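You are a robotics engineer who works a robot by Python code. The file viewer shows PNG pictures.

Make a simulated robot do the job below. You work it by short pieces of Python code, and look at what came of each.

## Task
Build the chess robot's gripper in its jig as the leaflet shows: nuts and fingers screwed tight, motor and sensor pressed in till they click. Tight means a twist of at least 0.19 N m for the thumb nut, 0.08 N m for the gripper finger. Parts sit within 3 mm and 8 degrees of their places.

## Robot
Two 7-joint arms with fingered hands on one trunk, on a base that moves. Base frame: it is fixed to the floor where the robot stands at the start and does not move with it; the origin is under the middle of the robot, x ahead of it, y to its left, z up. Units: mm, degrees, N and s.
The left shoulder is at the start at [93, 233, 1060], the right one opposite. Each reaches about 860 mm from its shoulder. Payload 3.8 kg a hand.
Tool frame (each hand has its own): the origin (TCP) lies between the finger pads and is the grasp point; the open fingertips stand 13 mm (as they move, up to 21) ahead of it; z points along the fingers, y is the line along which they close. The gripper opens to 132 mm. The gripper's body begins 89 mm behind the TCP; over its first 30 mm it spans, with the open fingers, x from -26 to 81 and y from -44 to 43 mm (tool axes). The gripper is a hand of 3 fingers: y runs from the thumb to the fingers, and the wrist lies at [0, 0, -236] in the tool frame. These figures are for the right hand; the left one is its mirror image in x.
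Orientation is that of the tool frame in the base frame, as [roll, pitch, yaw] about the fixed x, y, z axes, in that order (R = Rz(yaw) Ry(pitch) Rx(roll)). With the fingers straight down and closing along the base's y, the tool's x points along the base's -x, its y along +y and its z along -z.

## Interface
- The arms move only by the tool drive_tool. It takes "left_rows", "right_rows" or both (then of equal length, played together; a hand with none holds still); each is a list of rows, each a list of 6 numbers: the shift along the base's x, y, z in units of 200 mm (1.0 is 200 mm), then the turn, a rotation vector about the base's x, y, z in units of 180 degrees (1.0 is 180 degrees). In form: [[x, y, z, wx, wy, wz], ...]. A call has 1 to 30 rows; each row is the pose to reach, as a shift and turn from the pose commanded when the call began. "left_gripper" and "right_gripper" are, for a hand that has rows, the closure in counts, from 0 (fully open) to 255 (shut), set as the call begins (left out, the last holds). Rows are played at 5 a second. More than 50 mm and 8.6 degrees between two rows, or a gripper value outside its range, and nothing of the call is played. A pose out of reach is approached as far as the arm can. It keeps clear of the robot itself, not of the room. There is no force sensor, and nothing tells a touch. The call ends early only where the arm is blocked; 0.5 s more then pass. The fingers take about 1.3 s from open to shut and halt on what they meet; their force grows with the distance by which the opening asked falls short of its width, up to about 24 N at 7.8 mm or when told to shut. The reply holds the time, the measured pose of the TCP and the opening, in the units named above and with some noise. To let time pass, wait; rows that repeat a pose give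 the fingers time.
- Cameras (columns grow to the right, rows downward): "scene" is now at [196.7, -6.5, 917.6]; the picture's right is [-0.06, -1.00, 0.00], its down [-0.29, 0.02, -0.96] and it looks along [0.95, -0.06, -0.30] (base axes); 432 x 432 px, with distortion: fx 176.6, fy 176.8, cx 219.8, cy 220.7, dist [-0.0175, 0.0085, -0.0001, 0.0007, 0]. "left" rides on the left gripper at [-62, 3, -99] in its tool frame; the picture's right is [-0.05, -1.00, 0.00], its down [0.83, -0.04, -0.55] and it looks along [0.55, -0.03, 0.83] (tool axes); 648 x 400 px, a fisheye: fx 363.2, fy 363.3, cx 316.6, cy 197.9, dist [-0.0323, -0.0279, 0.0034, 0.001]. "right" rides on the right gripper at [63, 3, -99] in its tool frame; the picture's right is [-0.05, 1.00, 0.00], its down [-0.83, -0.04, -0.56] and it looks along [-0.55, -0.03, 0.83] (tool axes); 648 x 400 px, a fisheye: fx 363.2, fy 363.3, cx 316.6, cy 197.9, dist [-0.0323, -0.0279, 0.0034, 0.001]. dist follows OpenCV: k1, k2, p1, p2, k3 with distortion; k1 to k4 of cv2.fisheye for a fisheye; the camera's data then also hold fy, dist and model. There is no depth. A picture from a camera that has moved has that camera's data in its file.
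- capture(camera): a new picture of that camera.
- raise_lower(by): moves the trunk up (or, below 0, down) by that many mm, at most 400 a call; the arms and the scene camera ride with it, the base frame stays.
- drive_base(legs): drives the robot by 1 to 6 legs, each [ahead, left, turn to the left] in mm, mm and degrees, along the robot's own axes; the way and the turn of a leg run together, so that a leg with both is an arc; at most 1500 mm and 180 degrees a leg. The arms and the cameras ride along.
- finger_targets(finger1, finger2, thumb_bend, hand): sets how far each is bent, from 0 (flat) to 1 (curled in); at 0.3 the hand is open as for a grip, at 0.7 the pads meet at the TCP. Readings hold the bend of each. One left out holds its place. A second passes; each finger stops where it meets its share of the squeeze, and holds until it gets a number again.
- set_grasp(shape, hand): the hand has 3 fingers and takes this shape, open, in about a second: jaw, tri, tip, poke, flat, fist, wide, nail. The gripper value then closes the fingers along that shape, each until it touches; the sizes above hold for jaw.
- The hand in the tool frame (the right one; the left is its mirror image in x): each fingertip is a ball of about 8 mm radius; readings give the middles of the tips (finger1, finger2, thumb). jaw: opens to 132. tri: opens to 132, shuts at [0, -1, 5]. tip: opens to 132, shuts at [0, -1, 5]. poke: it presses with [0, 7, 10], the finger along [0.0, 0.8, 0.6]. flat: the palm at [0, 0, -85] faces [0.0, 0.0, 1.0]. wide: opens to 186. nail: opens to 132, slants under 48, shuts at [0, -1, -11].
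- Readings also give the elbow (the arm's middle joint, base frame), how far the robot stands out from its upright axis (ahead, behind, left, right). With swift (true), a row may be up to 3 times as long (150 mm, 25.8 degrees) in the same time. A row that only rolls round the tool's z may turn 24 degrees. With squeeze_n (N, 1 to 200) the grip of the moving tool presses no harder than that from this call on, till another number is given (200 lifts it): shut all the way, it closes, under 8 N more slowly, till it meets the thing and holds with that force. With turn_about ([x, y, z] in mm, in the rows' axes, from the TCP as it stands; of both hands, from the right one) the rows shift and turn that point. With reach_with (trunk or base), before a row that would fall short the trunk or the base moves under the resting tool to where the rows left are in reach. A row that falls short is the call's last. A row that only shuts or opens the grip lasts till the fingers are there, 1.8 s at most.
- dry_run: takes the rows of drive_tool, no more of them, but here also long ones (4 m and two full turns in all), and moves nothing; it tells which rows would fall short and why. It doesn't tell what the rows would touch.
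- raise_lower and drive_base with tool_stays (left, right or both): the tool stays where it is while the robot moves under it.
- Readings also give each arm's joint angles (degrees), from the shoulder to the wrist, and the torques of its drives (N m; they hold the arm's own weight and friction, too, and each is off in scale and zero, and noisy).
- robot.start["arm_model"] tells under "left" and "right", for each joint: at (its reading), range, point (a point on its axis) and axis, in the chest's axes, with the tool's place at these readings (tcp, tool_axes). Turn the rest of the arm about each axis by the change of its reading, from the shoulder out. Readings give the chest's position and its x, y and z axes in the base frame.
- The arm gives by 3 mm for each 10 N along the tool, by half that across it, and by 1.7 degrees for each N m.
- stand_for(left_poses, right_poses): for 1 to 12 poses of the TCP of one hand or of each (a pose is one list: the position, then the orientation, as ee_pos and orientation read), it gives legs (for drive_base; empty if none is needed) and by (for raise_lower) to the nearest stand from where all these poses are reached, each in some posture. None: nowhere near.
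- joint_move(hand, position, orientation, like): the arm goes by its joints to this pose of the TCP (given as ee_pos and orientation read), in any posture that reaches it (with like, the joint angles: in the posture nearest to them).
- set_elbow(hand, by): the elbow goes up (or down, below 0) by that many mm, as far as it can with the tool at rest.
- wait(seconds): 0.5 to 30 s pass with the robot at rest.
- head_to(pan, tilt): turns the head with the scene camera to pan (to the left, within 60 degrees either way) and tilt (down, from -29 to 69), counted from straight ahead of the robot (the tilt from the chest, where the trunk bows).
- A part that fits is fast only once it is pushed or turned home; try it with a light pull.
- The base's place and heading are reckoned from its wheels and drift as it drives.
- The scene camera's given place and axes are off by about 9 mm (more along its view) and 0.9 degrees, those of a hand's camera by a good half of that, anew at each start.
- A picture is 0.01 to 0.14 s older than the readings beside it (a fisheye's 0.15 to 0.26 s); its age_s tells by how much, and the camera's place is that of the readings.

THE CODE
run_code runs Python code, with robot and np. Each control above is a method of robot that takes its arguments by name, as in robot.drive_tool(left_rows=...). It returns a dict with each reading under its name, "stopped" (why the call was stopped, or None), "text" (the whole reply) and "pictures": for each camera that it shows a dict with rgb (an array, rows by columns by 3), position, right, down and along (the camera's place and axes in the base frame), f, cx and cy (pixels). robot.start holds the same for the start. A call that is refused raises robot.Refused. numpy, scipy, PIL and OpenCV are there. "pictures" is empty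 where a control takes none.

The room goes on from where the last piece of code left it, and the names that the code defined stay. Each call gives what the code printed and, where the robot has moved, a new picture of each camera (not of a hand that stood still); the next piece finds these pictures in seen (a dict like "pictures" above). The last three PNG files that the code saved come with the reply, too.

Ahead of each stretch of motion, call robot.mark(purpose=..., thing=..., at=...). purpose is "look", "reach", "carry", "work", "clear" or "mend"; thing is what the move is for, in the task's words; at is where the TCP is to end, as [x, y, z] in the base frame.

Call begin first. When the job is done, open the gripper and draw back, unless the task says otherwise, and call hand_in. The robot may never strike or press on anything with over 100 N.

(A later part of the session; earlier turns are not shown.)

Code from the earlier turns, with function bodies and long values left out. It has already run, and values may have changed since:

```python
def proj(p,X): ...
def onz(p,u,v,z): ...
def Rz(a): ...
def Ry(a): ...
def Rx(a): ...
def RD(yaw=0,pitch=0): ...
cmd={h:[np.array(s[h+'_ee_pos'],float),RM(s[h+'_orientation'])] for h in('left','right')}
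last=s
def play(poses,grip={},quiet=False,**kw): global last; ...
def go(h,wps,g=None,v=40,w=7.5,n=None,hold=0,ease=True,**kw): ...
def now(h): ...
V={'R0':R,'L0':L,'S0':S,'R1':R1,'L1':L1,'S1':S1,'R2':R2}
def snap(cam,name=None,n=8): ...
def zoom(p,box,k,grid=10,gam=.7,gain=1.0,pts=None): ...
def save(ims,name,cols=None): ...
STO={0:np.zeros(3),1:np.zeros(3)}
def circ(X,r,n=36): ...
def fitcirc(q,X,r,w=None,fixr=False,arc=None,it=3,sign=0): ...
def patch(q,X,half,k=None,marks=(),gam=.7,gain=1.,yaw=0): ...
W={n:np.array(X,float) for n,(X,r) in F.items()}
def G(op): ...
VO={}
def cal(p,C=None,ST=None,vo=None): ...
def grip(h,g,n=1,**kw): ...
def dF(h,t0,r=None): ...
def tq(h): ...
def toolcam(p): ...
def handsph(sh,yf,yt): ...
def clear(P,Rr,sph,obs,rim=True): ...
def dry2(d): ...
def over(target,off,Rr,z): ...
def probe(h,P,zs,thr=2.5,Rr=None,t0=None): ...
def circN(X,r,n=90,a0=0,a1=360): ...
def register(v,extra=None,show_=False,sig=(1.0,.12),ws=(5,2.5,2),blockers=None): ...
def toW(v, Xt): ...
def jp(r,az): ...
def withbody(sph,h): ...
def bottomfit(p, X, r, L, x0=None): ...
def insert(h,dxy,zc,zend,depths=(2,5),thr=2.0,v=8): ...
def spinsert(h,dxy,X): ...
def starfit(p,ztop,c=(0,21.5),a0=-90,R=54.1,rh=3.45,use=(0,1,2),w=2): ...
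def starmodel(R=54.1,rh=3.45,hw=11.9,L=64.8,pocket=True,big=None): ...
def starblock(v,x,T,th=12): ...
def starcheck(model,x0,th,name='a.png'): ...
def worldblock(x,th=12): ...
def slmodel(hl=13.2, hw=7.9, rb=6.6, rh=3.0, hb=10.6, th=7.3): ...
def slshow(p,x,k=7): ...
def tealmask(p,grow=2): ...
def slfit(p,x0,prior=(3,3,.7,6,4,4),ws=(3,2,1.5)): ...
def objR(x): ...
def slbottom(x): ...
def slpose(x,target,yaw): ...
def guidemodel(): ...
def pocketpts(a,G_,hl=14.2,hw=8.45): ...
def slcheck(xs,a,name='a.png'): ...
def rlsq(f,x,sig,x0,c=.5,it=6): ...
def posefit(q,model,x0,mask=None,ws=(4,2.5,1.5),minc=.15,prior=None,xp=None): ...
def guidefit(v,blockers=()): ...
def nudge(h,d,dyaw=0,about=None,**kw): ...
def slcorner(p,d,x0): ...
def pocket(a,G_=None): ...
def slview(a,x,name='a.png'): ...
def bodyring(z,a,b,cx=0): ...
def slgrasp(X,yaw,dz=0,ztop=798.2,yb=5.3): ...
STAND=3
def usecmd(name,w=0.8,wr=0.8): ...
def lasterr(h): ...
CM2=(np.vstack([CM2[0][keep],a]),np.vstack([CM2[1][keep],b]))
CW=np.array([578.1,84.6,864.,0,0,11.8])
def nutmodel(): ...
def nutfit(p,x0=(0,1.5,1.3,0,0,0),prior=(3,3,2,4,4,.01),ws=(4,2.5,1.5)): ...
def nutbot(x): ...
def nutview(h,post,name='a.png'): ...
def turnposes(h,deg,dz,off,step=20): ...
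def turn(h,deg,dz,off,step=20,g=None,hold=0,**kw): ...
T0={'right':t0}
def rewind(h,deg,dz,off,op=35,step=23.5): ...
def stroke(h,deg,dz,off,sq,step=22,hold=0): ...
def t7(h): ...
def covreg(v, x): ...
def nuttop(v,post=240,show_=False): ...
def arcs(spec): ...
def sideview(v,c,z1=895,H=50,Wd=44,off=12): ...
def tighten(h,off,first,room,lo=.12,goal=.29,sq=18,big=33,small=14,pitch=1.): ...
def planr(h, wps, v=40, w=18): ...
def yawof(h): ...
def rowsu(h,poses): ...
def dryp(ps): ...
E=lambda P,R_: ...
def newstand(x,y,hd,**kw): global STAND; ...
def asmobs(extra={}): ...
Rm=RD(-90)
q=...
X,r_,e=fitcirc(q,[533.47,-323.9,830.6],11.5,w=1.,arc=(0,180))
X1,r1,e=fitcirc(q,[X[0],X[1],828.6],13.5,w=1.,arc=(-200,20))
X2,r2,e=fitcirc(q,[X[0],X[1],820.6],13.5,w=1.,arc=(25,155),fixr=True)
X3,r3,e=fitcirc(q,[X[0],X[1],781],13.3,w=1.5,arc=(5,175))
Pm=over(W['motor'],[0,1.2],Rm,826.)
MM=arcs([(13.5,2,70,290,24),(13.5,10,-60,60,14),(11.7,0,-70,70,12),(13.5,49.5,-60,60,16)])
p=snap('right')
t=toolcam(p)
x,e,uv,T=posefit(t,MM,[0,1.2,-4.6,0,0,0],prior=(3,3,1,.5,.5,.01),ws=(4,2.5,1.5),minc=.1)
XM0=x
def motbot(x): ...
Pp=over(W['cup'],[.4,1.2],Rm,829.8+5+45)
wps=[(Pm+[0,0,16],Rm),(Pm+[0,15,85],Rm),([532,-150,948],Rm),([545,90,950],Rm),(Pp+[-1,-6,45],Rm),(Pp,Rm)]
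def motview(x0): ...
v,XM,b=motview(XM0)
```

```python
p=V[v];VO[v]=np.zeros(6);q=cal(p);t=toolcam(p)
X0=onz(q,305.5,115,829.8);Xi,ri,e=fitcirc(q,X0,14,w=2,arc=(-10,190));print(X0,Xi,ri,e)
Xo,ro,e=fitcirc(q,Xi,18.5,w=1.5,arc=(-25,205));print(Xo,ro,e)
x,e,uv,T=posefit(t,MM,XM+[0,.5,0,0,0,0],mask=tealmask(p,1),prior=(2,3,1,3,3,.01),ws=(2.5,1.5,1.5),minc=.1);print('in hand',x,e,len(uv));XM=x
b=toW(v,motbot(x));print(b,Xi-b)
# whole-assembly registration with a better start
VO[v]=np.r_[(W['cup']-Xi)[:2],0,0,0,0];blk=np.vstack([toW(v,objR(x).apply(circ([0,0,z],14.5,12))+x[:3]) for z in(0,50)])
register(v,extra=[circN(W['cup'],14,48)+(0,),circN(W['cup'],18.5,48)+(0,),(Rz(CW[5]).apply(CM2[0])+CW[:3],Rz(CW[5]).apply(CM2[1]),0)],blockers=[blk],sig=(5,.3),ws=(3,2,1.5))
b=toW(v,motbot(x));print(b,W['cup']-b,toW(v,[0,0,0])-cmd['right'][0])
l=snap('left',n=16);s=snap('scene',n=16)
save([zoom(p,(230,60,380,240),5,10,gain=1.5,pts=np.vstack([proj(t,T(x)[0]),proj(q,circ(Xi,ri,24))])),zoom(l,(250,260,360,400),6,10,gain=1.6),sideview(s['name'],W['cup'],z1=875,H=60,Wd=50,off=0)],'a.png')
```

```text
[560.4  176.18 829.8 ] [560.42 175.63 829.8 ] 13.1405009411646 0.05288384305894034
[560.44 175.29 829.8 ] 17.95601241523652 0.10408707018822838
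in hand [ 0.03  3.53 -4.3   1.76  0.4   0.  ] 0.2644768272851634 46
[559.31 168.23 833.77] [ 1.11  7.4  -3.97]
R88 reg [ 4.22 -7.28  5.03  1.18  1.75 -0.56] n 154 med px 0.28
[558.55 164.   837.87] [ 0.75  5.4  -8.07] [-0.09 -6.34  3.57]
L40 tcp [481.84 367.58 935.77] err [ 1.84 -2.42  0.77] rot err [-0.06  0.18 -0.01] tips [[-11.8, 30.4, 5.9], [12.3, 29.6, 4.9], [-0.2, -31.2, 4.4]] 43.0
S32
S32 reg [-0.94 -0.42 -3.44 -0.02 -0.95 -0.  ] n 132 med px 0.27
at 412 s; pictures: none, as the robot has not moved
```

```python
def settle():
    global last
    last=robot.wait(seconds=0.5)
settle()
p=snap('right');v=p['name'];usecmd(v,.6,.5);q=cal(p);t=toolcam(p)
d=np.abs(np.array(p['rgb'])-V['R88']['rgb']).mean();print('pic diff',d,last['right_ee_pos'],cmd['right'][0],last['chest position'])
Xi,ri,e=fitcirc(q,[560.4,175,829.8],13.5,w=3,arc=(-10,190));print(Xi,ri,e)
l=snap('left',n=16);s=snap('scene',n=16)
save([zoom(p,(230,60,380,240),4,10,gain=1.5,pts=np.vstack([proj(t,T(x)[0]),proj(q,circ(Xi,ri,24))])),zoom(l,(250,260,360,400),5,10,gain=1.6),sideview(s['name'],W['cup'],z1=870,H=50,Wd=44,off=0)],'a.png')
```

```text
R89 tcp [558.81 165.6  878.68] err [ 0.71 -3.4  -1.12] rot err [0.12 0.19 0.29] tips [[11.7, 16.8, 5.0], [-12.2, 18.8, 4.8], [0.7, -16.8, 4.2]] 20.2
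pic diff 3.624876864711934 [559.9, 166.5, 880.4] [558.1 169.  879.8] [152.5, -63.5, 1037.5]
[560.71 175.58 829.8 ] 13.123590288682692 0.07593022038106488
L41 tcp [481.91 367.58 935.67] err [ 1.91 -2.42  0.67] rot err [-0.05  0.19 -0.02] tips [[-11.8, 30.4, 5.9], [12.3, 29.6, 4.9], [-0.2, -31.2, 4.4]] 43.0
S33
S33 reg [-0.05  0.14 -3.94 -0.03 -1.01  0.  ] n 130 med px 0.31
at 412 s; pictures: scene, a.png
```

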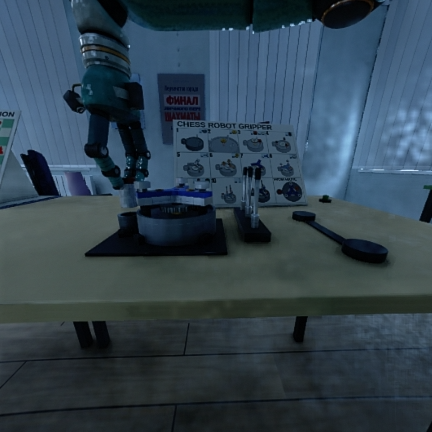

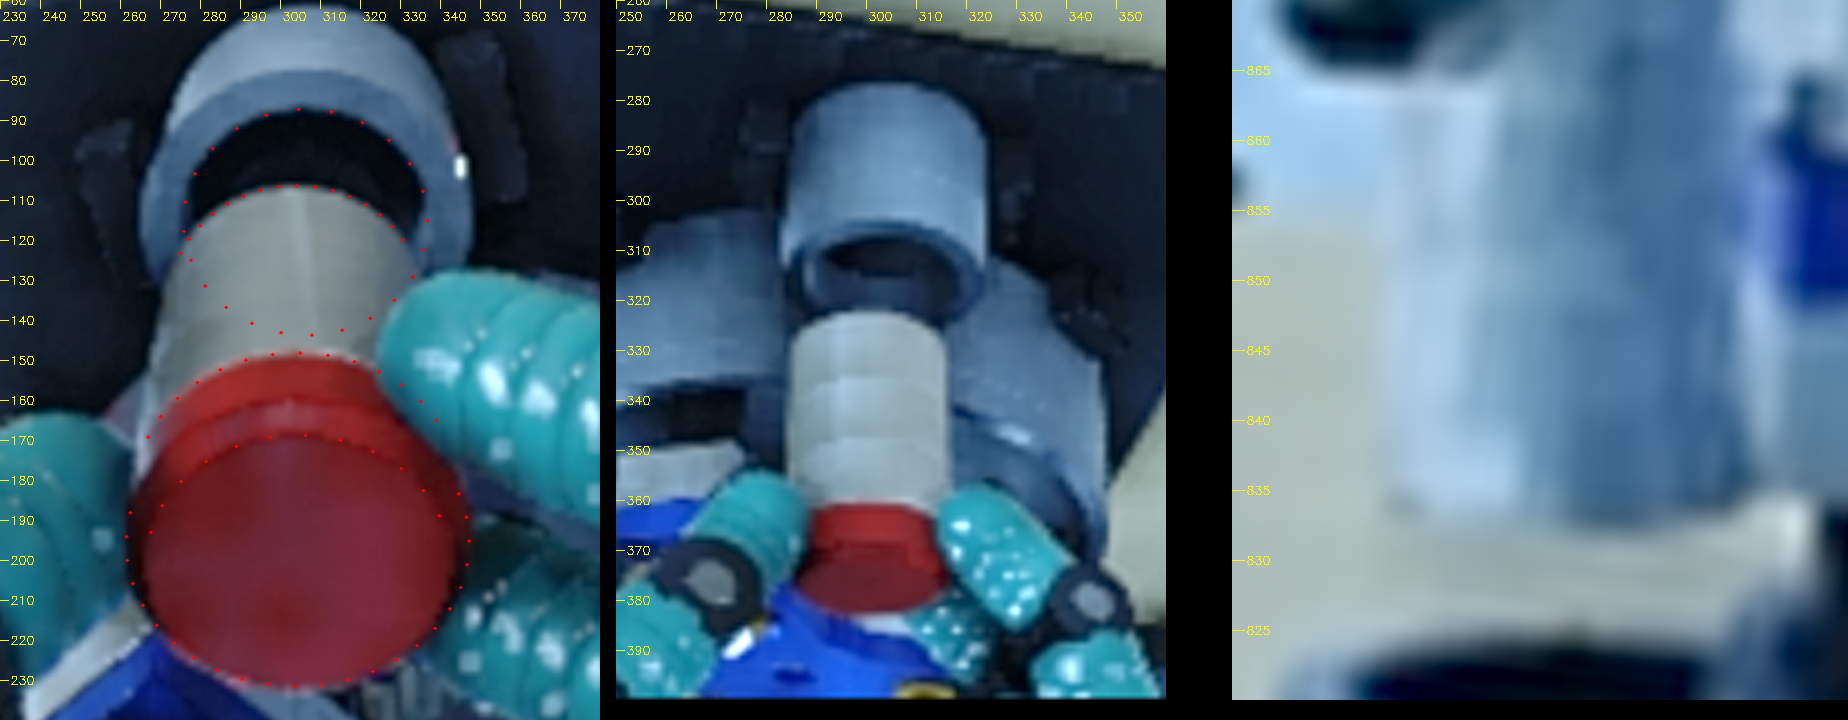

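```python
VO['R89']=np.zeros(6)
for z in(820,821.5,823):
    print(z)
    for vv,arc in(('R54',None),('R69',(-10,190)),('R70',None),('L34',(-40,170)),('R89',(-10,190))):
        q=cal(V[vv]);c0=np.array([559.7,170.6,z]);X,r_,e=fitcirc(q,c0,13.9,w=2.5,arc=arc);X,r_,e=fitcirc(q,X,13.9,w=1.2,arc=arc);print('  ',vv,X,round(r_,2),round(e,2))
print(jp(88,102.1))
```

```text
820
   R54 [559.79 170.76 820.  ] 13.88 0.05
   R69 [559.71 170.68 820.  ] 14.07 0.03
   R70 [559.55 170.81 820.  ] 13.93 0.05
   L34 [561.17 171.25 820.  ] 14.04 0.05
   R89 [560.24 171.85 820.  ] 14.03 0.05
821.5
   R54 [559.65 170.55 821.5 ] 13.78 0.05
   R69 [559.25 169.88 821.5 ] 13.92 0.03
   R70 [559.24 170.19 821.5 ] 13.83 0.05
   L34 [561.61 170.72 821.5 ] 13.94 0.05
   R89 [560.3  172.41 821.5 ] 13.89 0.04
823
   R54 [559.51 170.34 823.  ] 13.69 0.06
   R69 [558.79 169.08 823.  ] 13.78 0.03
   R70 [558.92 169.58 823.  ] 13.74 0.04
   L34 [562.01 170.17 823.  ] 13.86 0.04
   R89 [560.36 172.97 823.  ] 13.77 0.04
[542.1  164.95]
at 412 s; pictures: none, as the robot has not moved
```

```python
W['cup']=np.array([559.75,170.75,820.])
def motview(x0):
    p=snap('right');v=p['name'];usecmd(v,.8,.5);t=toolcam(p);q=cal(p)
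    x,e,uv,T=posefit(t,MM,x0,mask=tealmask(p,1),prior=(2,3,1,3,3,.01),ws=(2.5,1.5,1.5),minc=.1);print('in hand',x,e,len(uv))
    Xo,ro,e=fitcirc(q,[560.2,171.8,820],19.3,w=2,arc=(-15,195));print('cup outer',Xo,ro,e)
    Xi,ri,e=fitcirc(q,Xo,14,w=.8,arc=(15,165),fixr=True);print('cup inner',Xi,ri,e)
    b=toW(v,motbot(x));print('bottom',b,'top',toW(v,x[:3]),'d',Xo-b,Xi-b)
    save([zoom(p,(240,70,370,240),5,10,gain=1.5,pts=np.vstack([proj(t,T(x)[0]),proj(q,circ(Xo,14,24)),proj(q,circ(Xo,ro,24))])),zoom(p,(240,70,370,240),5,10,gain=1.5)],'a.png')
    return v,x,b,Xo
p=V['R89'];q=cal(p);t=toolcam(p)
x,e,uv,T=posefit(t,MM,XM,mask=tealmask(p,1),prior=(2,3,1,3,3,.01),ws=(2.5,1.5,1.5),minc=.1);print(x,e);XM=x
Xo,ro,e=fitcirc(q,[560.24,171.85,820],19.3,w=1.5,arc=(-15,195));print(Xo,ro)
b=toW('R89',motbot(x));Pc,Rcur=cmd['right'];offw=b-(Pc+Rcur.apply(motbot(x)))
Rn=RD(-90)*(Rx(x[3]+.3)*Ry(x[4])).inv();Pn=np.array([560.24,171.85,822.5])-offw-Rn.apply(motbot(x));print(Pn,Pn-Pc)
go('right',[(Pn+[0,0,5],Rn),(Pn,Rn)],v=6,hold=2)
v,XM,b,Xo=motview(XM)
```

```text
[ 0.02  3.6  -4.49  1.87  0.71 -0.  ] 0.24789778064066645
[560.3  171.31 820.  ] 19.260806231943622
[557.3  172.92 868.13] [ -0.8    3.92 -11.67]
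t 413.7 stopped None
  right [559.5, 171.4, 869.1] [178.1, 0.3, 90.0] open 20.2 q [128.8, 16.7, -74.9, 67.7, 94.7, -93.1, 91.7] err [ 2.2  -1.52  0.97]
R90 tcp [558.72 172.16 868.65] err [ 1.42 -0.76  0.52] rot err [ 0.34  0.14 -0.01] tips [[11.7, 16.8, 5.0], [-12.2, 18.8, 4.8], [-1.0, -18.0, 4.6]] 20.2
in hand [ 0.92  3.57 -6.21  1.68 -0.39  0.  ] 0.23971295337332668 51
cup outer [560.5  170.88 820.  ] 19.267999954273186 0.10034510025498125
cup inner [560.45 171.13 820.  ] 14 0.040767005877431886
bottom [560.82 173.02 824.77] top [560.45 173.83 874.56] d [-0.32 -2.14 -4.77] [-0.37 -1.89 -4.77]
at 414 s; pictures: scene, right, a.png
```

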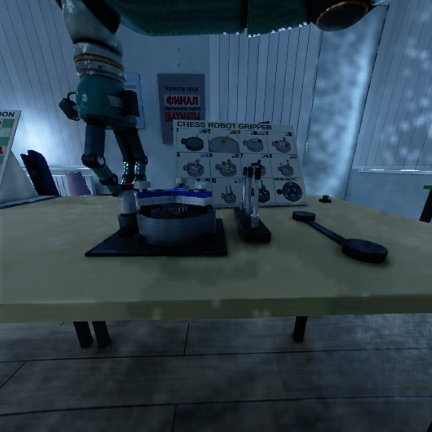

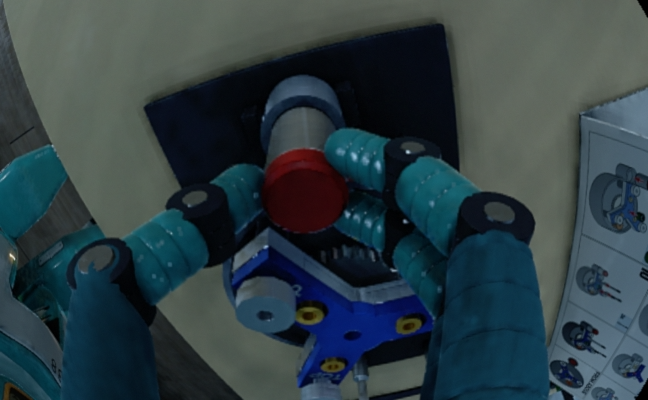

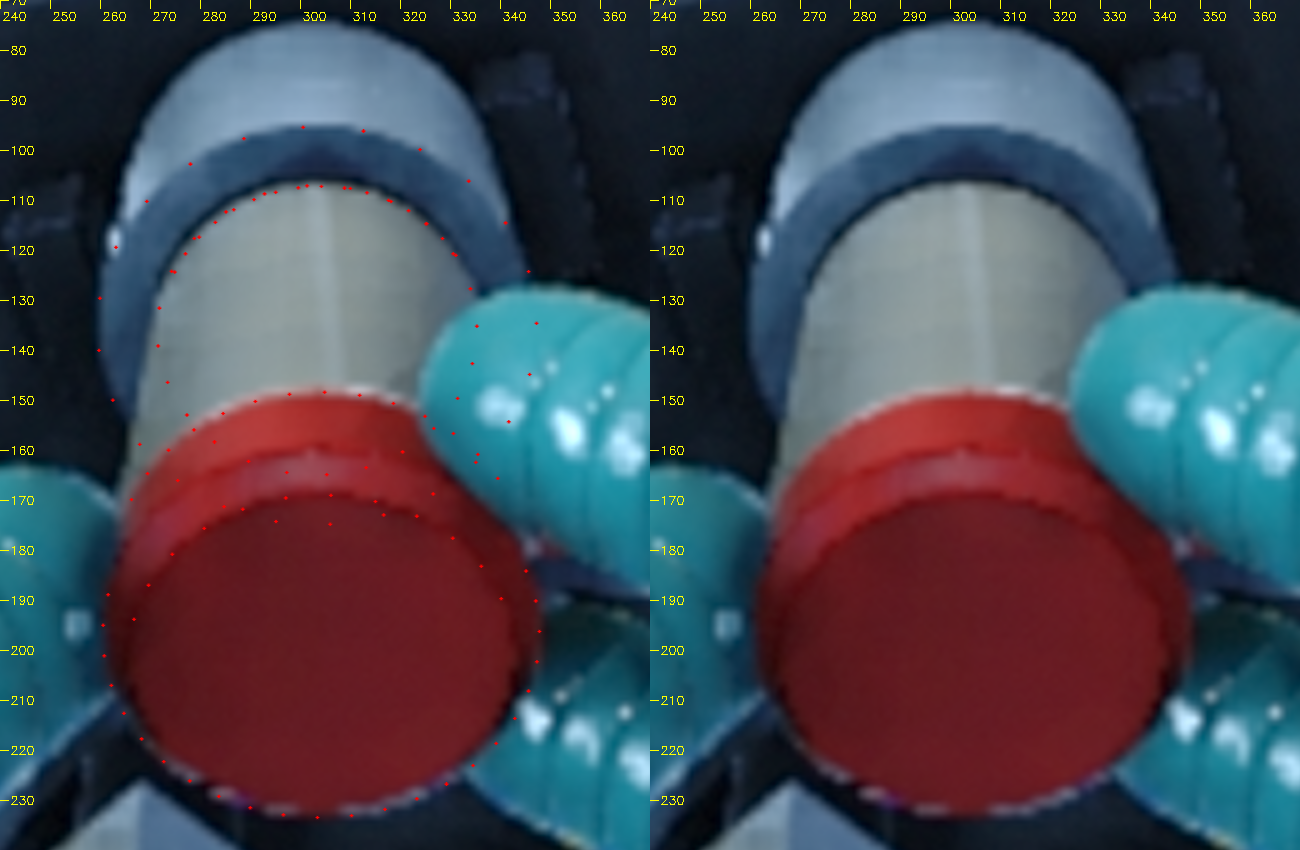

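```python
p=V[v];t=toolcam(p)
x,e,uv,T=posefit(t,MM,[.1,3.6,-4.6,1.8,.5,0],mask=tealmask(p,1),prior=(2,3,.05,3,3,.01),ws=(2.5,1.5,1.5),minc=.1);XM=x;b=toW(v,motbot(x));print(x,b,Xo-b)
l=snap('left',n=24);s=snap('scene',n=24)
ql=cal(l);Xl,rl,e=fitcirc(ql,W['cup'],19.3,w=3,arc=(10,210));print('left: cup',Xl,rl,e)
Xm,rm,e=fitcirc(ql,[Xl[0],Xl[1],823.3],13.5,w=2,arc=(20,200),fixr=True);print('motor',Xm,Xm-Xl)
save([zoom(l,(270,265,335,370),7,10,gain=1.6,pts=np.vstack([proj(ql,circ(Xl,rl,24)),proj(ql,circ(Xm,13.5,24))])),sideview(s['name'],W['cup'],z1=845,H=50,Wd=50,off=0)],'a.png')
```

```text
[ 0.3   3.48 -4.59  1.14  0.04 -0.  ] [561.26 172.75 823.16] [-0.76 -1.87 -3.16]
L42 tcp [481.91 367.58 935.66] err [ 1.91 -2.42  0.66] rot err [-0.05  0.19 -0.01] tips [[-11.8, 30.4, 5.9], [12.3, 29.6, 4.9], [-0.2, -31.2, 4.4]] 43.0
S34
left: cup [559.21 166.1  820.  ] 20.543251099253943 0.19450388100944485
motor [557.45 168.42 823.3 ] [-1.75  2.32  3.3 ]
S34 reg [-0.39  0.16 -3.67 -0.03 -0.98  0.  ] n 132 med px 0.35
at 414 s; pictures: a.png
```

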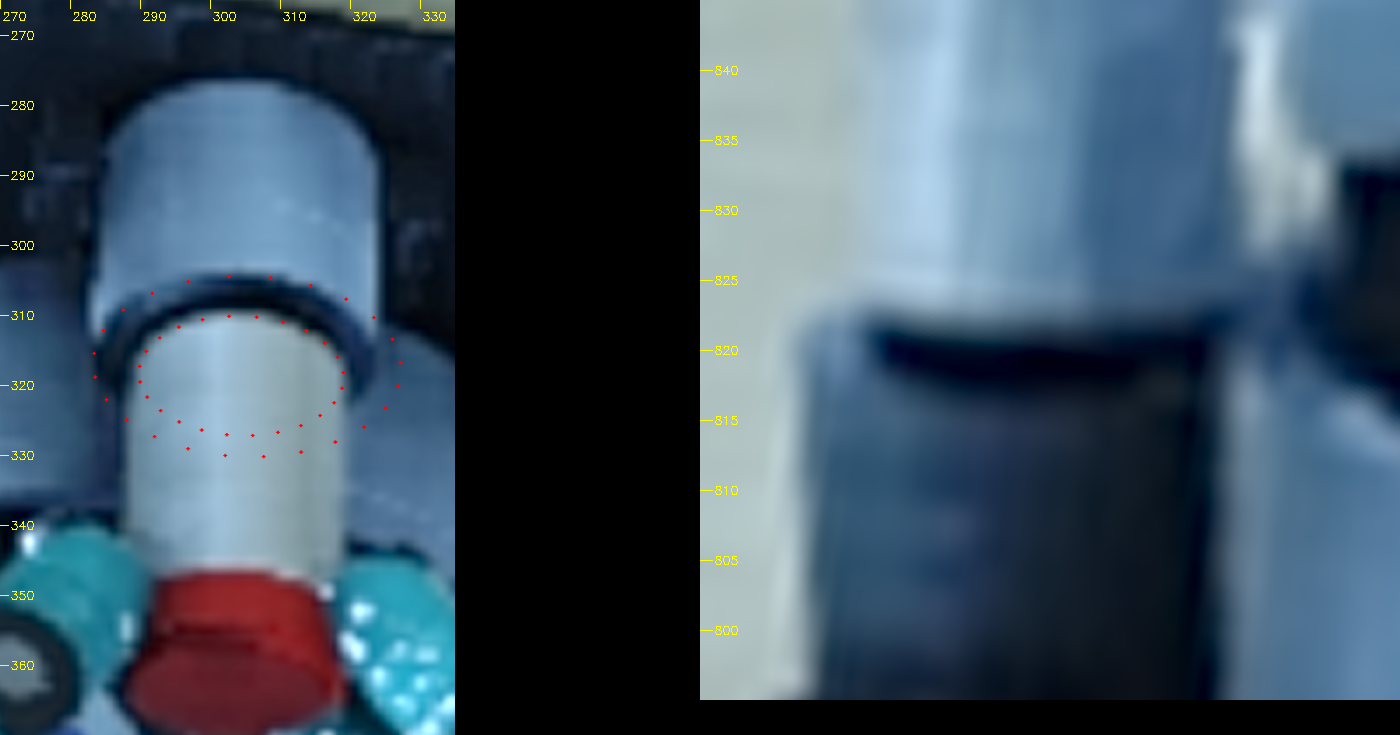

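```python
P=cmd['right'][0]+[-.3,-1.6,0];zc=P[2]-3.1   # TCP height with the motor's foot at the mouth
go('right',[([P[0],P[1],zc+1.5],None)],v=5,quiet=True);t0=tq('right');T0['right']=t0
ok=probe('right',P,[zc-1.5,zc-4,zc-8,zc-12,zc-15,zc-18],thr=3,t0=t0);print(ok,zc)
s=snap('scene',n=24);p=snap('right')
save([zoom(p,(240,70,370,240),4,10,gain=1.5),sideview(s['name'],W['cup'],z1=875,H=60,Wd=50,off=0)],'a.png')
```

```text
z 863.5308085228612 F 0.7 read [ 0.1  -1.52  0.47] cam [ 0.43 -1.27  0.77]
z 861.0308085228612 F -0.0 read [-0.5   0.58  0.47] cam [ 2.81 -0.79  0.14]
z 857.0308085228612 F 0.5 read [-0.5  -1.62  1.57] cam [ 2.05 -1.32  0.5 ]
z 853.0308085228612 F 1.3 read [ 1.4  -1.62  2.97] cam [ 3.03 -1.11  0.93]
z 850.0308085228612 F 6.7 read [-0.   -0.22  3.07] cam [ 1.08 -0.9   3.76]
False 865.0308085228612
S35
R91 tcp [558.09 170.42 853.79] err [ 1.08 -0.9   3.76] rot err [ 0.49  0.05 -0.08] tips [[11.7, 16.8, 5.0], [-12.2, 18.8, 4.8], [-1.0, -18.0, 4.6]] 20.2
S35 reg [-0.5   0.19 -2.82 -0.01 -0.78  0.  ] n 134 med px 0.31
at 417 s; pictures: scene, right, a.png
```

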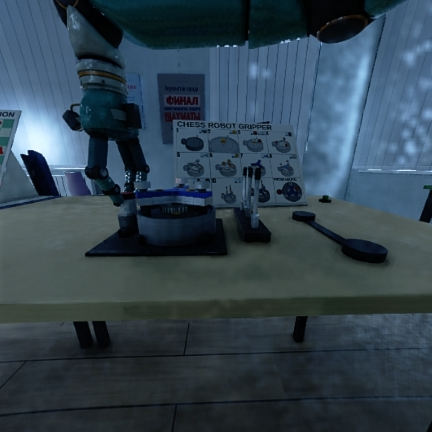

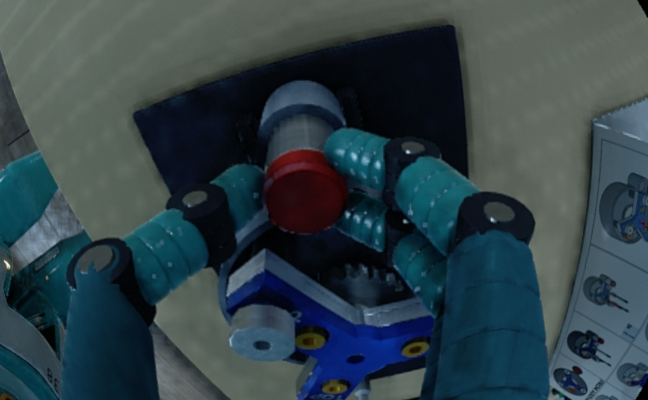

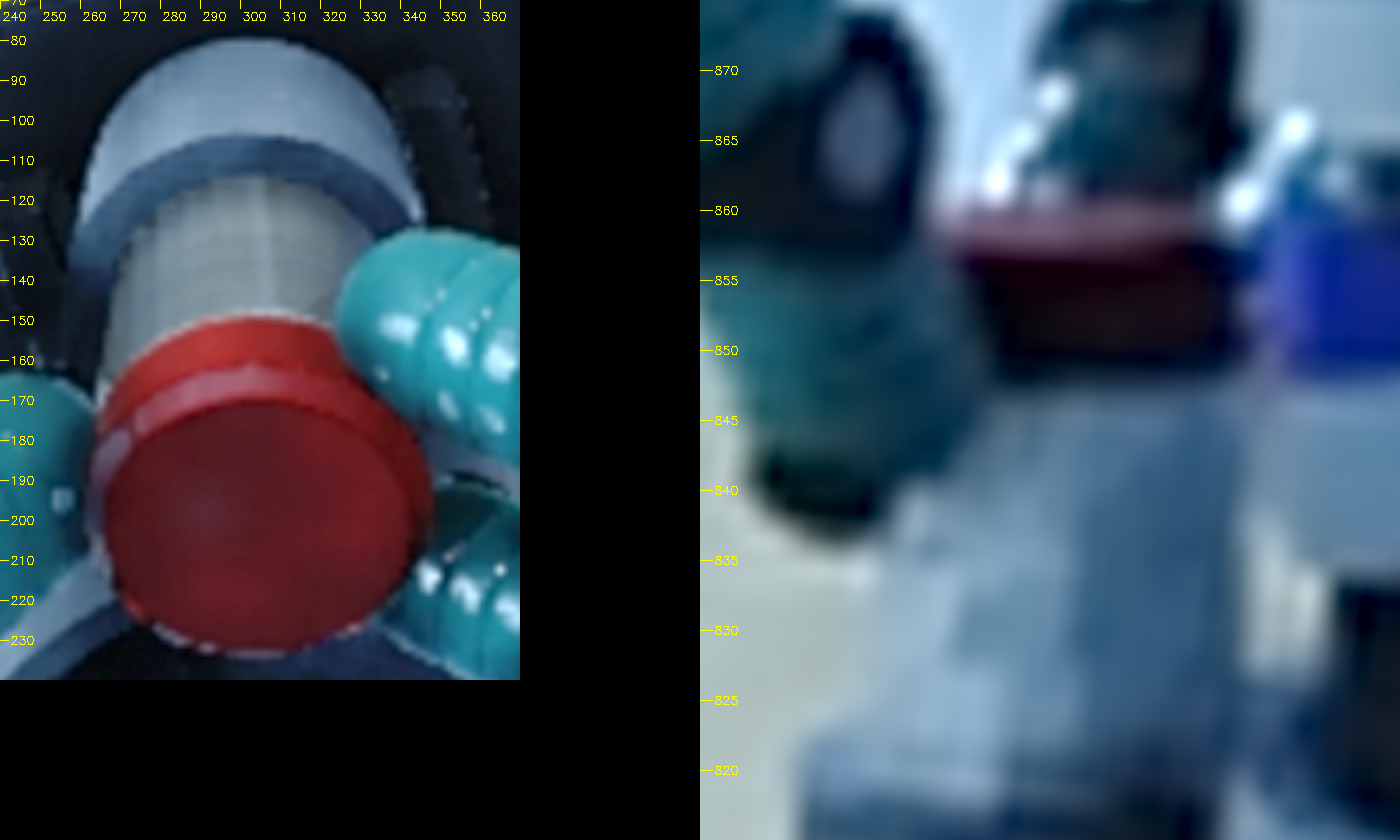

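```python
robot.mark(purpose='work',thing='motor',at=[float(P[0]),float(P[1]),848.])
def pstep(h,P,z,**kw):
    go(h,[([P[0],P[1],z],None)],quiet=True,v=5,ease=False,**kw)
    f=dF(h,T0[h]);c=now(h)[0];zr=last[h+'_ee_pos'][2];print('cmd %.1f F %.1f read z %.1f cam z %.1f'%(z,f,zr,c[2]),'xy',lasterr(h)[:2],'open',last[h+'_opening'],last['stopped']);return f,(zr+c[2])/2
hist=[]
for i,z in enumerate([848,846,844,842,840]):
    hist.append(pstep('right',P,z,**({'squeeze_n':24} if i==0 else {})))
    if hist[-1][0]>32 or (i and hist[-1][0]<hist[-2][0]-1):break
s=snap('scene',n=24);p=snap('right')
save([zoom(p,(240,70,370,240),4,10,gain=1.5),sideview(s['name'],W['cup'],z1=875,H=60,Wd=50,off=0)],'a.png')
```

```text
cmd 848.0 F 9.0 read z 853.5 cam z 852.2 xy [-0.2  -0.32] open 20.5 None
cmd 846.0 F 14.1 read z 853.2 cam z 852.0 xy [-0.2  -0.22] open 20.5 None
cmd 844.0 F 16.8 read z 853.0 cam z 850.9 xy [-0.3  -0.32] open 20.5 None
cmd 842.0 F 20.5 read z 852.6 cam z 850.7 xy [-1.    0.58] open 20.6 None
cmd 840.0 F 24.0 read z 852.3 cam z 851.0 xy [-1.1   0.58] open 20.7 None
S36
R92 tcp [558.59 169.47 850.98] err [ 1.59 -1.85 10.98] rot err [ 0.41 -0.25 -0.1 ] tips [[11.6, 17.3, 4.0], [-12.1, 17.6, 3.5], [0.3, -16.6, 2.7]] 20.7
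S36 reg [ 4.62  1.05 -5.14  0.04 -0.97  0.  ] n 147 med px 0.31
at 420 s; pictures: scene, a.png
```

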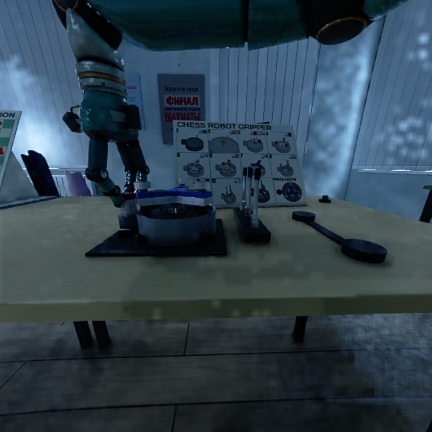

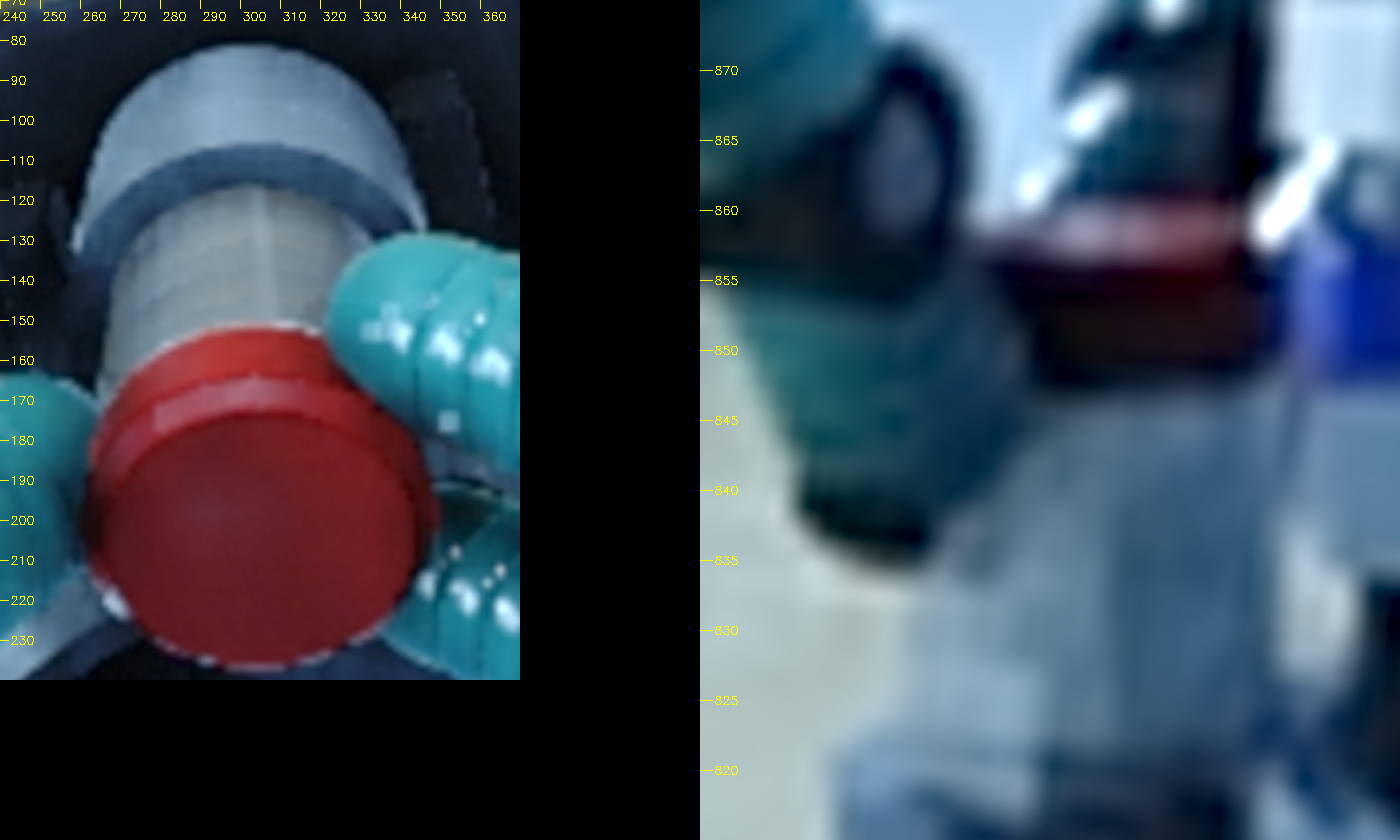

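```python
ims=[]
for vv in('R69','R70','L34','R89'):
    q=cal(V[vv]);c0=np.array([559.7,170.7,820]);X,r_,e=fitcirc(q,c0,14,w=2.5,arc=(-10,190),fixr=True)
    ims.append(patch(q,X,17,14,gain=4,gam=.6,marks=[circ([X[0],X[1],z],14,36) for z in(808,800)]))
save(ims,'a.png',4)
p=V['R63'];im=zoom(p,(160,300,430,400),6,0,gain=1.5)[::-1,::-1]
save(np.ascontiguousarray(im),'b.png')
```

```text
at 420 s; pictures: a.png, b.png
```

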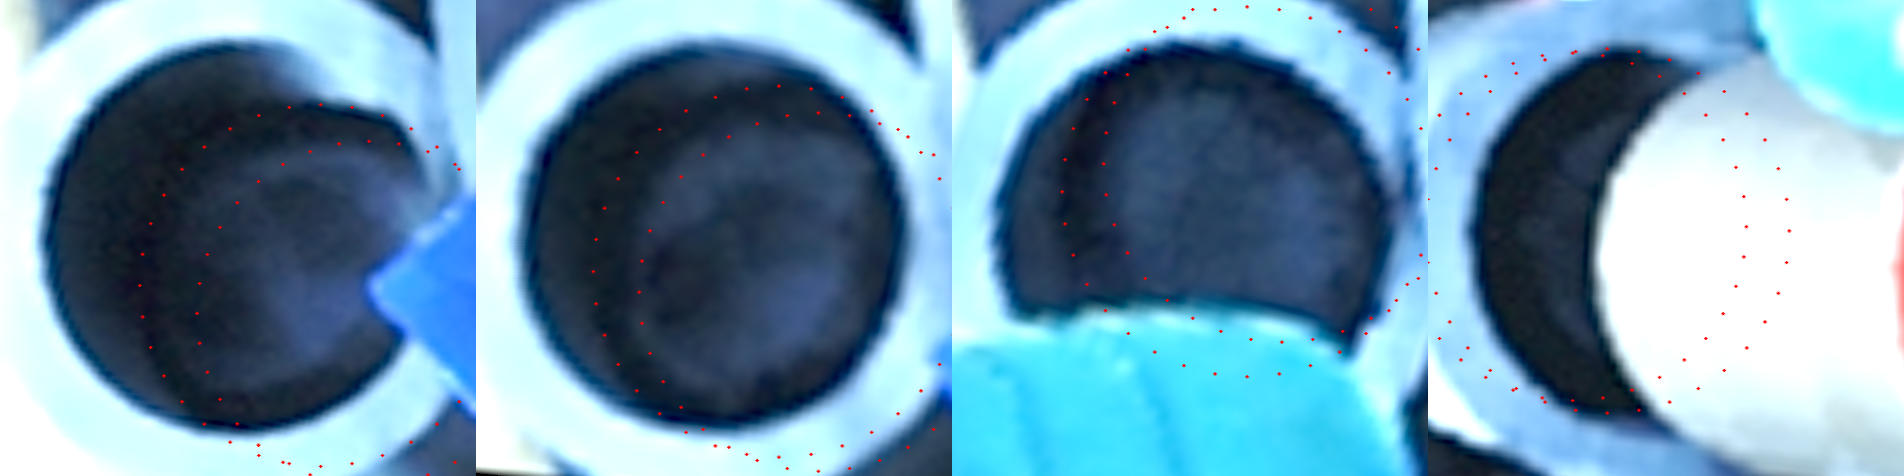

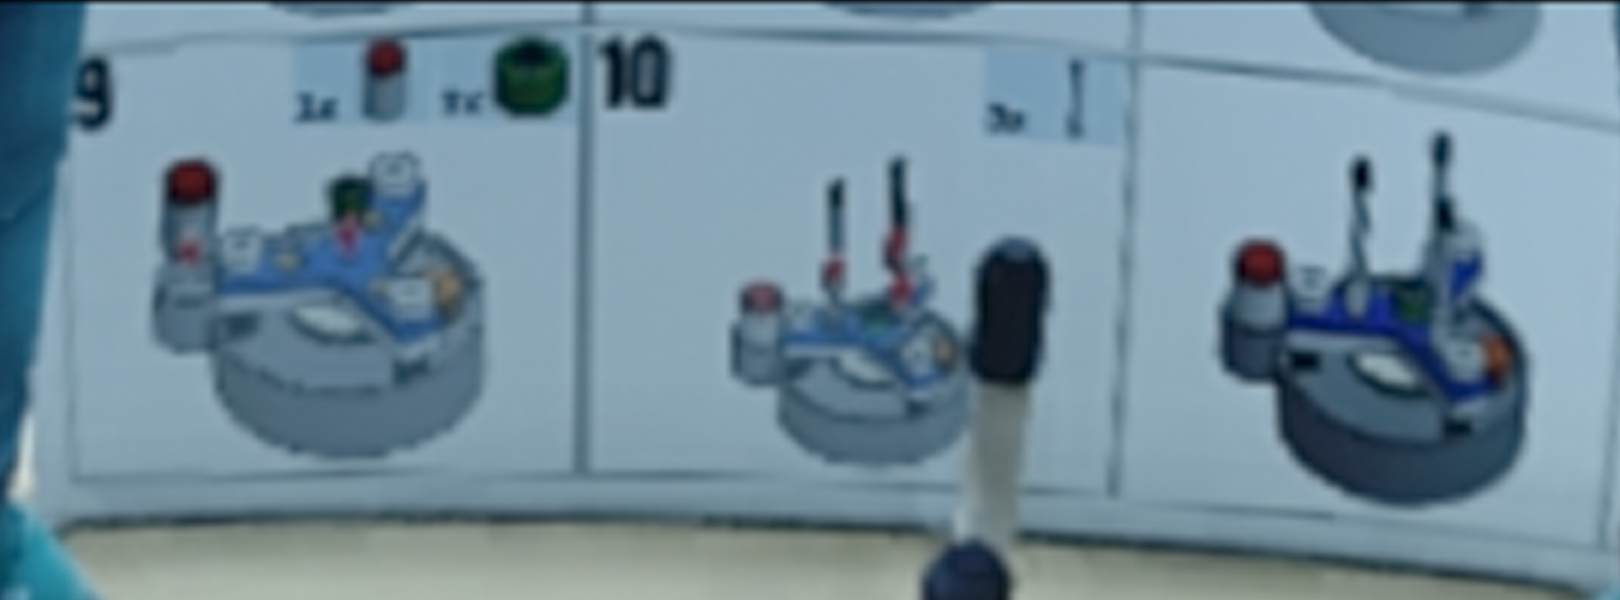

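```python
go('right',[([P[0],P[1],851.5],None)],quiet=True,v=6);print('F',dF('right',T0['right']),last['right_ee_pos'])
for z in(854,856.5): pstep('right',P,z)
s=snap('scene',n=24);p=snap('right')
save([zoom(p,(240,70,370,240),4,10,gain=1.5),sideview(s['name'],W['cup'],z1=875,H=60,Wd=50,off=0)],'a.png')
```

```text
F 1.2560638187083852 [558.9, 170.7, 852.8]
cmd 854.0 F -3.2 read z 853.3 cam z 853.1 xy [-0.5  -0.32] open 21.2 None
cmd 856.5 F -10.5 read z 853.7 cam z 853.3 xy [-0.6  -0.72] open 21.1 None
S37
R93 tcp [558.21 169.66 853.33] err [ 1.21 -1.65 -3.17] rot err [-0.18  0.05 -0.06] tips [[11.9, 17.0, 5.0], [-11.4, 18.6, 4.3], [0.1, -16.8, 3.0]] 21.1
S37 reg [-0.57 -0.18 -2.7  -0.01 -0.77  0.  ] n 143 med px 0.27
at 421 s; pictures: scene, a.png
```

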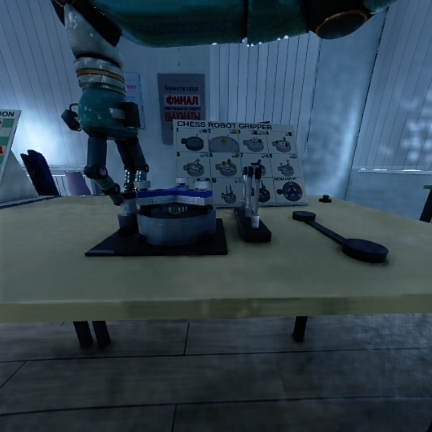

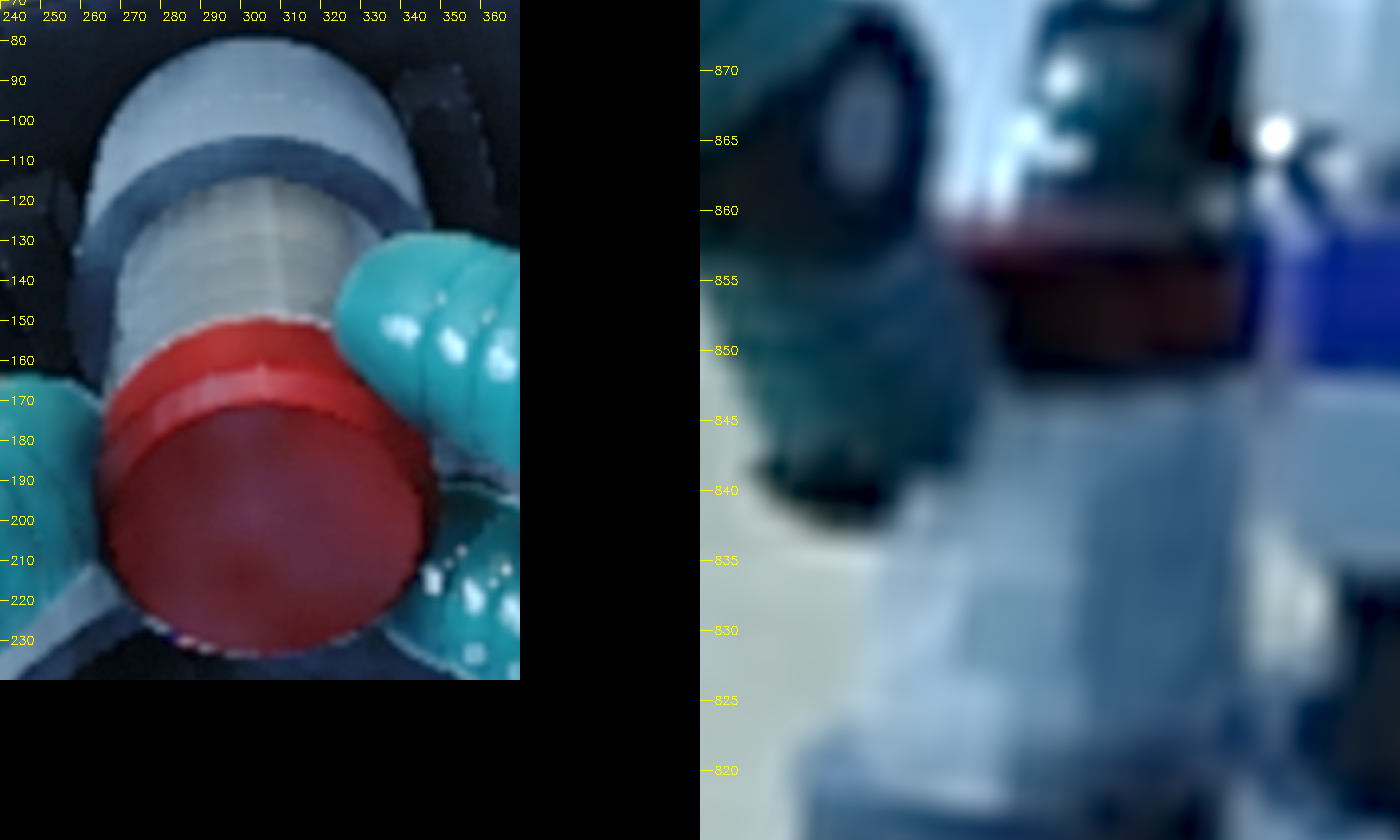

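```python
robot.mark(purpose='clear',thing='motor',at=[600.,-100.,945.])
go('right',[([P[0],P[1],853.2],None)],quiet=True,v=6)
grip('right',G(38),n=1,quiet=True)
wps=[([P[0],P[1],880],None),([562,150,935],RD(-90)),([600,-100,945],RD(-90))]
if dry2({'right':wps}):
    go('right',wps,v=38)
    robot.mark(purpose='reach',thing='sensor',at=[981.,-307.,805.])
    r=newstand(208.6,-99.4,28);settle()
    p=snap('right');l=snap('left');s=snap('scene',n=16)
    for vv in(p['name'],l['name']): usecmd(vv,1,.5)
    im=register(l['name'],sig=(4,.1),ws=(5,3,2),blockers=worldblock(CW,19),show_=True);register(s['name'],sig=(4,.1),ws=(3,2,1.5));im2=register(p['name'],sig=(4,.1),ws=(5,3,2),blockers=worldblock(CW,19),show_=True)
    save([im2[::2,::2],sideview(s['name'],W['cup'],z1=875,H=60,Wd=50,off=0)],'a.png')
```

```text
every row is in reach
t 425.3 stopped None
  right [601.9, -101.6, 946.3] [-179.9, -0.3, 90.0] open 39.2 q [120.7, 64.4, -63.5, 106.8, 105.2, -101.6, 85.0] err [ 1.9 -1.6  1.3]
t 427.1 stopped None
  left [453.5, 430.0, 935.6] [179.9, 0.0, -52.3] open 43.0 q [123.3, 97.9, -78.6, 109.2, -72.0, 95.4, 49.4] err [0. 0. 0.]
  right [693.9, 8.4, 945.0] [-179.8, -0.2, 105.5] open 39.2 q [120.8, 64.1, -63.7, 106.6, 105.2, -101.7, 85.0] err [0. 0. 0.]
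[208.0, -97.2, 28.3] [253.0, -75.2, 1039.2] [545.0, 280.0, 592.0, 467.0]
R94 tcp [693.72   7.78 944.9 ] err [ 2.22 -1.02 -0.1 ] rot err [0.15 0.18 0.09] tips [[11.7, 26.4, 6.0], [-11.2, 26.8, 4.9], [0.5, -28.4, 3.9]] 39.2
L43 tcp [454.33 429.41 934.81] err [ 3.23 -0.99 -0.19] rot err [-0.01  0.15  0.07] tips [[-11.8, 30.4, 5.9], [12.3, 29.6, 4.9], [-0.2, -31.2, 4.4]] 43.0
S38
L43 reg [ 4.94 -1.68  0.52  0.01  0.01  0.01] n 61 med px 0.42
S38 reg [ 1.1  -0.1  -0.16 -0.01 -0.02 -0.  ] n 123 med px 0.24
R94 reg [ 1.53 -0.4  -0.15  0.    0.    0.  ] n 51 med px 0.21
S38 reg [ 1.1  -0.1  -0.16 -0.02 -0.02 -0.  ] n 123 med px 0.24
at 428 s; pictures: scene, right, left, a.png
```

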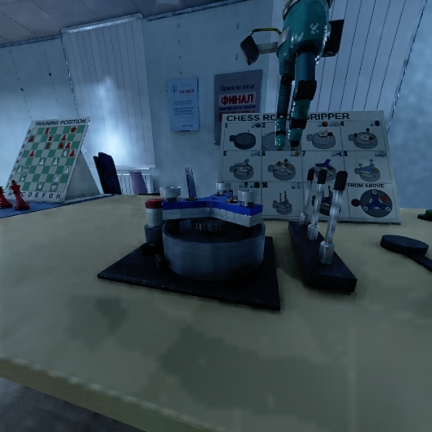

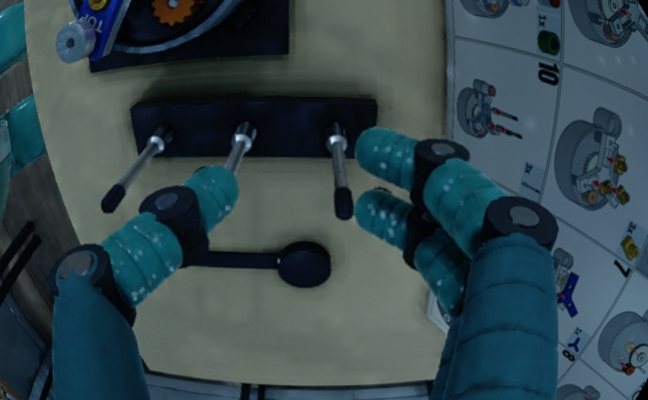

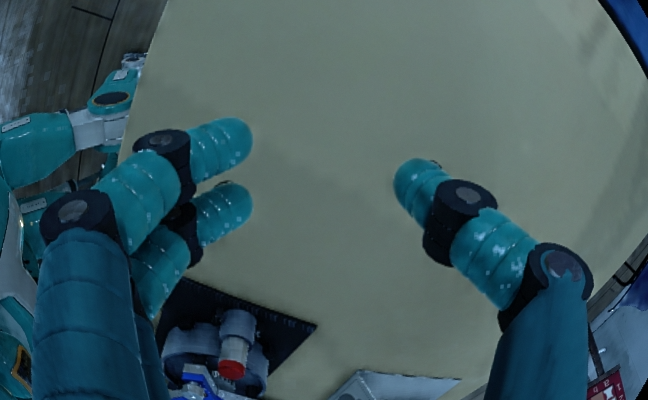

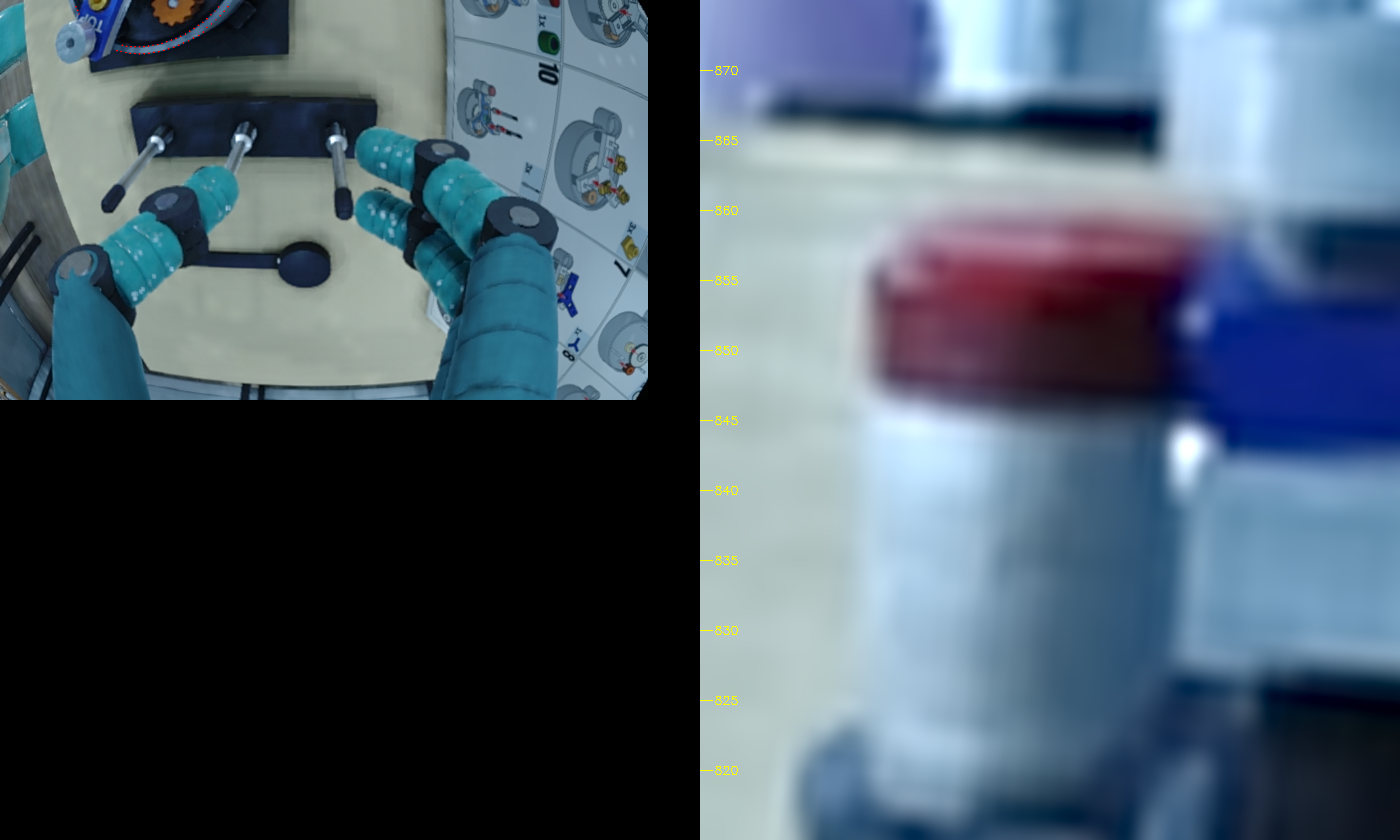

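```python
dS=np.array([1.4,-.4,0]);STO[STAND]=STO[STAND]+dS
for vv in('R94','L43','S38'): VO[vv][:2]-=dS[:2]
cmd['right'][0]+=[1.5,-.4,0];cmd['left'][0]+=[3,-1,0]
ob=asmobs({'motor':(*W['cup'][:2],13.5,858.5)})
for yw in range(-40,81,10):
    Rm=RD(yw);print(yw,[clear(over(CW,[0,2.7],Rm,z),Rm,withbody(handsph('tri',yf,yt),'right'),{k:v for k,v in ob.items() if k[:3]!='arm'}) for z in(879,) for yf,yt in((12,14),(19,21))])
W['sensor']=np.array([981.,-306.8,804.5]);Rs=RD(42);Ps=over(W['sensor'],[0,2.7],Rs,805.)
D=42-yawof('right')
ps=planr('right',[([765,-200,945],.5*D),([900,-335,915],.85*D),(Ps+[-8,-4,62],D),(Ps+[0,0,32],D)],v=42,w=12)
if dryp({'right':ps+[(Ps,ps[-1][1])]}):
    play({'right':ps+[ps[-1]]*2},{'right':G(32)},swift=True,squeeze_n=200)
    p=snap('right');v=p['name'];usecmd(v,.8,.5);q=cal(p)
    save(zoom(q,(230,60,380,220),6,10,gain=1.6,pts=proj(q,circ(W['sensor'],8,24))),'a.png')
```

```text
-40 [(3.9, 'bossC'), (1.3, 'bossA')]
-30 [(2.8, 'bossC'), (0.5, 'bossC')]
-20 [(2.4, 'bossC'), (0.4, 'bossC')]
-10 [(2.6, 'bossC'), (0.4, 'bossC')]
0 [(3.5, 'bossC'), (1.1, 'bossC')]
10 [(5.0, 'bossC'), (1.3, 'bossB')]
20 [(6.3, 'bossB'), (2.0, 'bossB')]
30 [(7.9, 'bossB'), (3.6, 'bossB')]
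40 [(10.0, 'bossB'), (6.0, 'bossB')]
50 [(8.6, 'bossB'), (4.4, 'bossB')]
60 [(6.8, 'bossB'), (2.5, 'bossB')]
70 [(5.6, 'bossB'), (1.5, 'bossB')]
80 [(3.9, 'bossA'), (1.3, 'bossB')]
every row is in reach
t 431.1 stopped None
  right [983.9, -308.3, 837.4] [-179.7, -0.2, -137.9] open 31.6 q [96.6, 81.1, -60.1, 52.3, 91.1, -93.4, -109.1] err [1.09 0.51 0.4 ]
R95 tcp [ 982.7  -307.92  837.39] err [-0.11  0.88  0.39] rot err [-0.37 -0.05  0.04] tips [[12.4, 23.6, 4.6], [-11.9, 24.0, 6.1], [-0.1, -25.1, 4.0]] 31.6
at 431 s; pictures: scene, right, a.png
```

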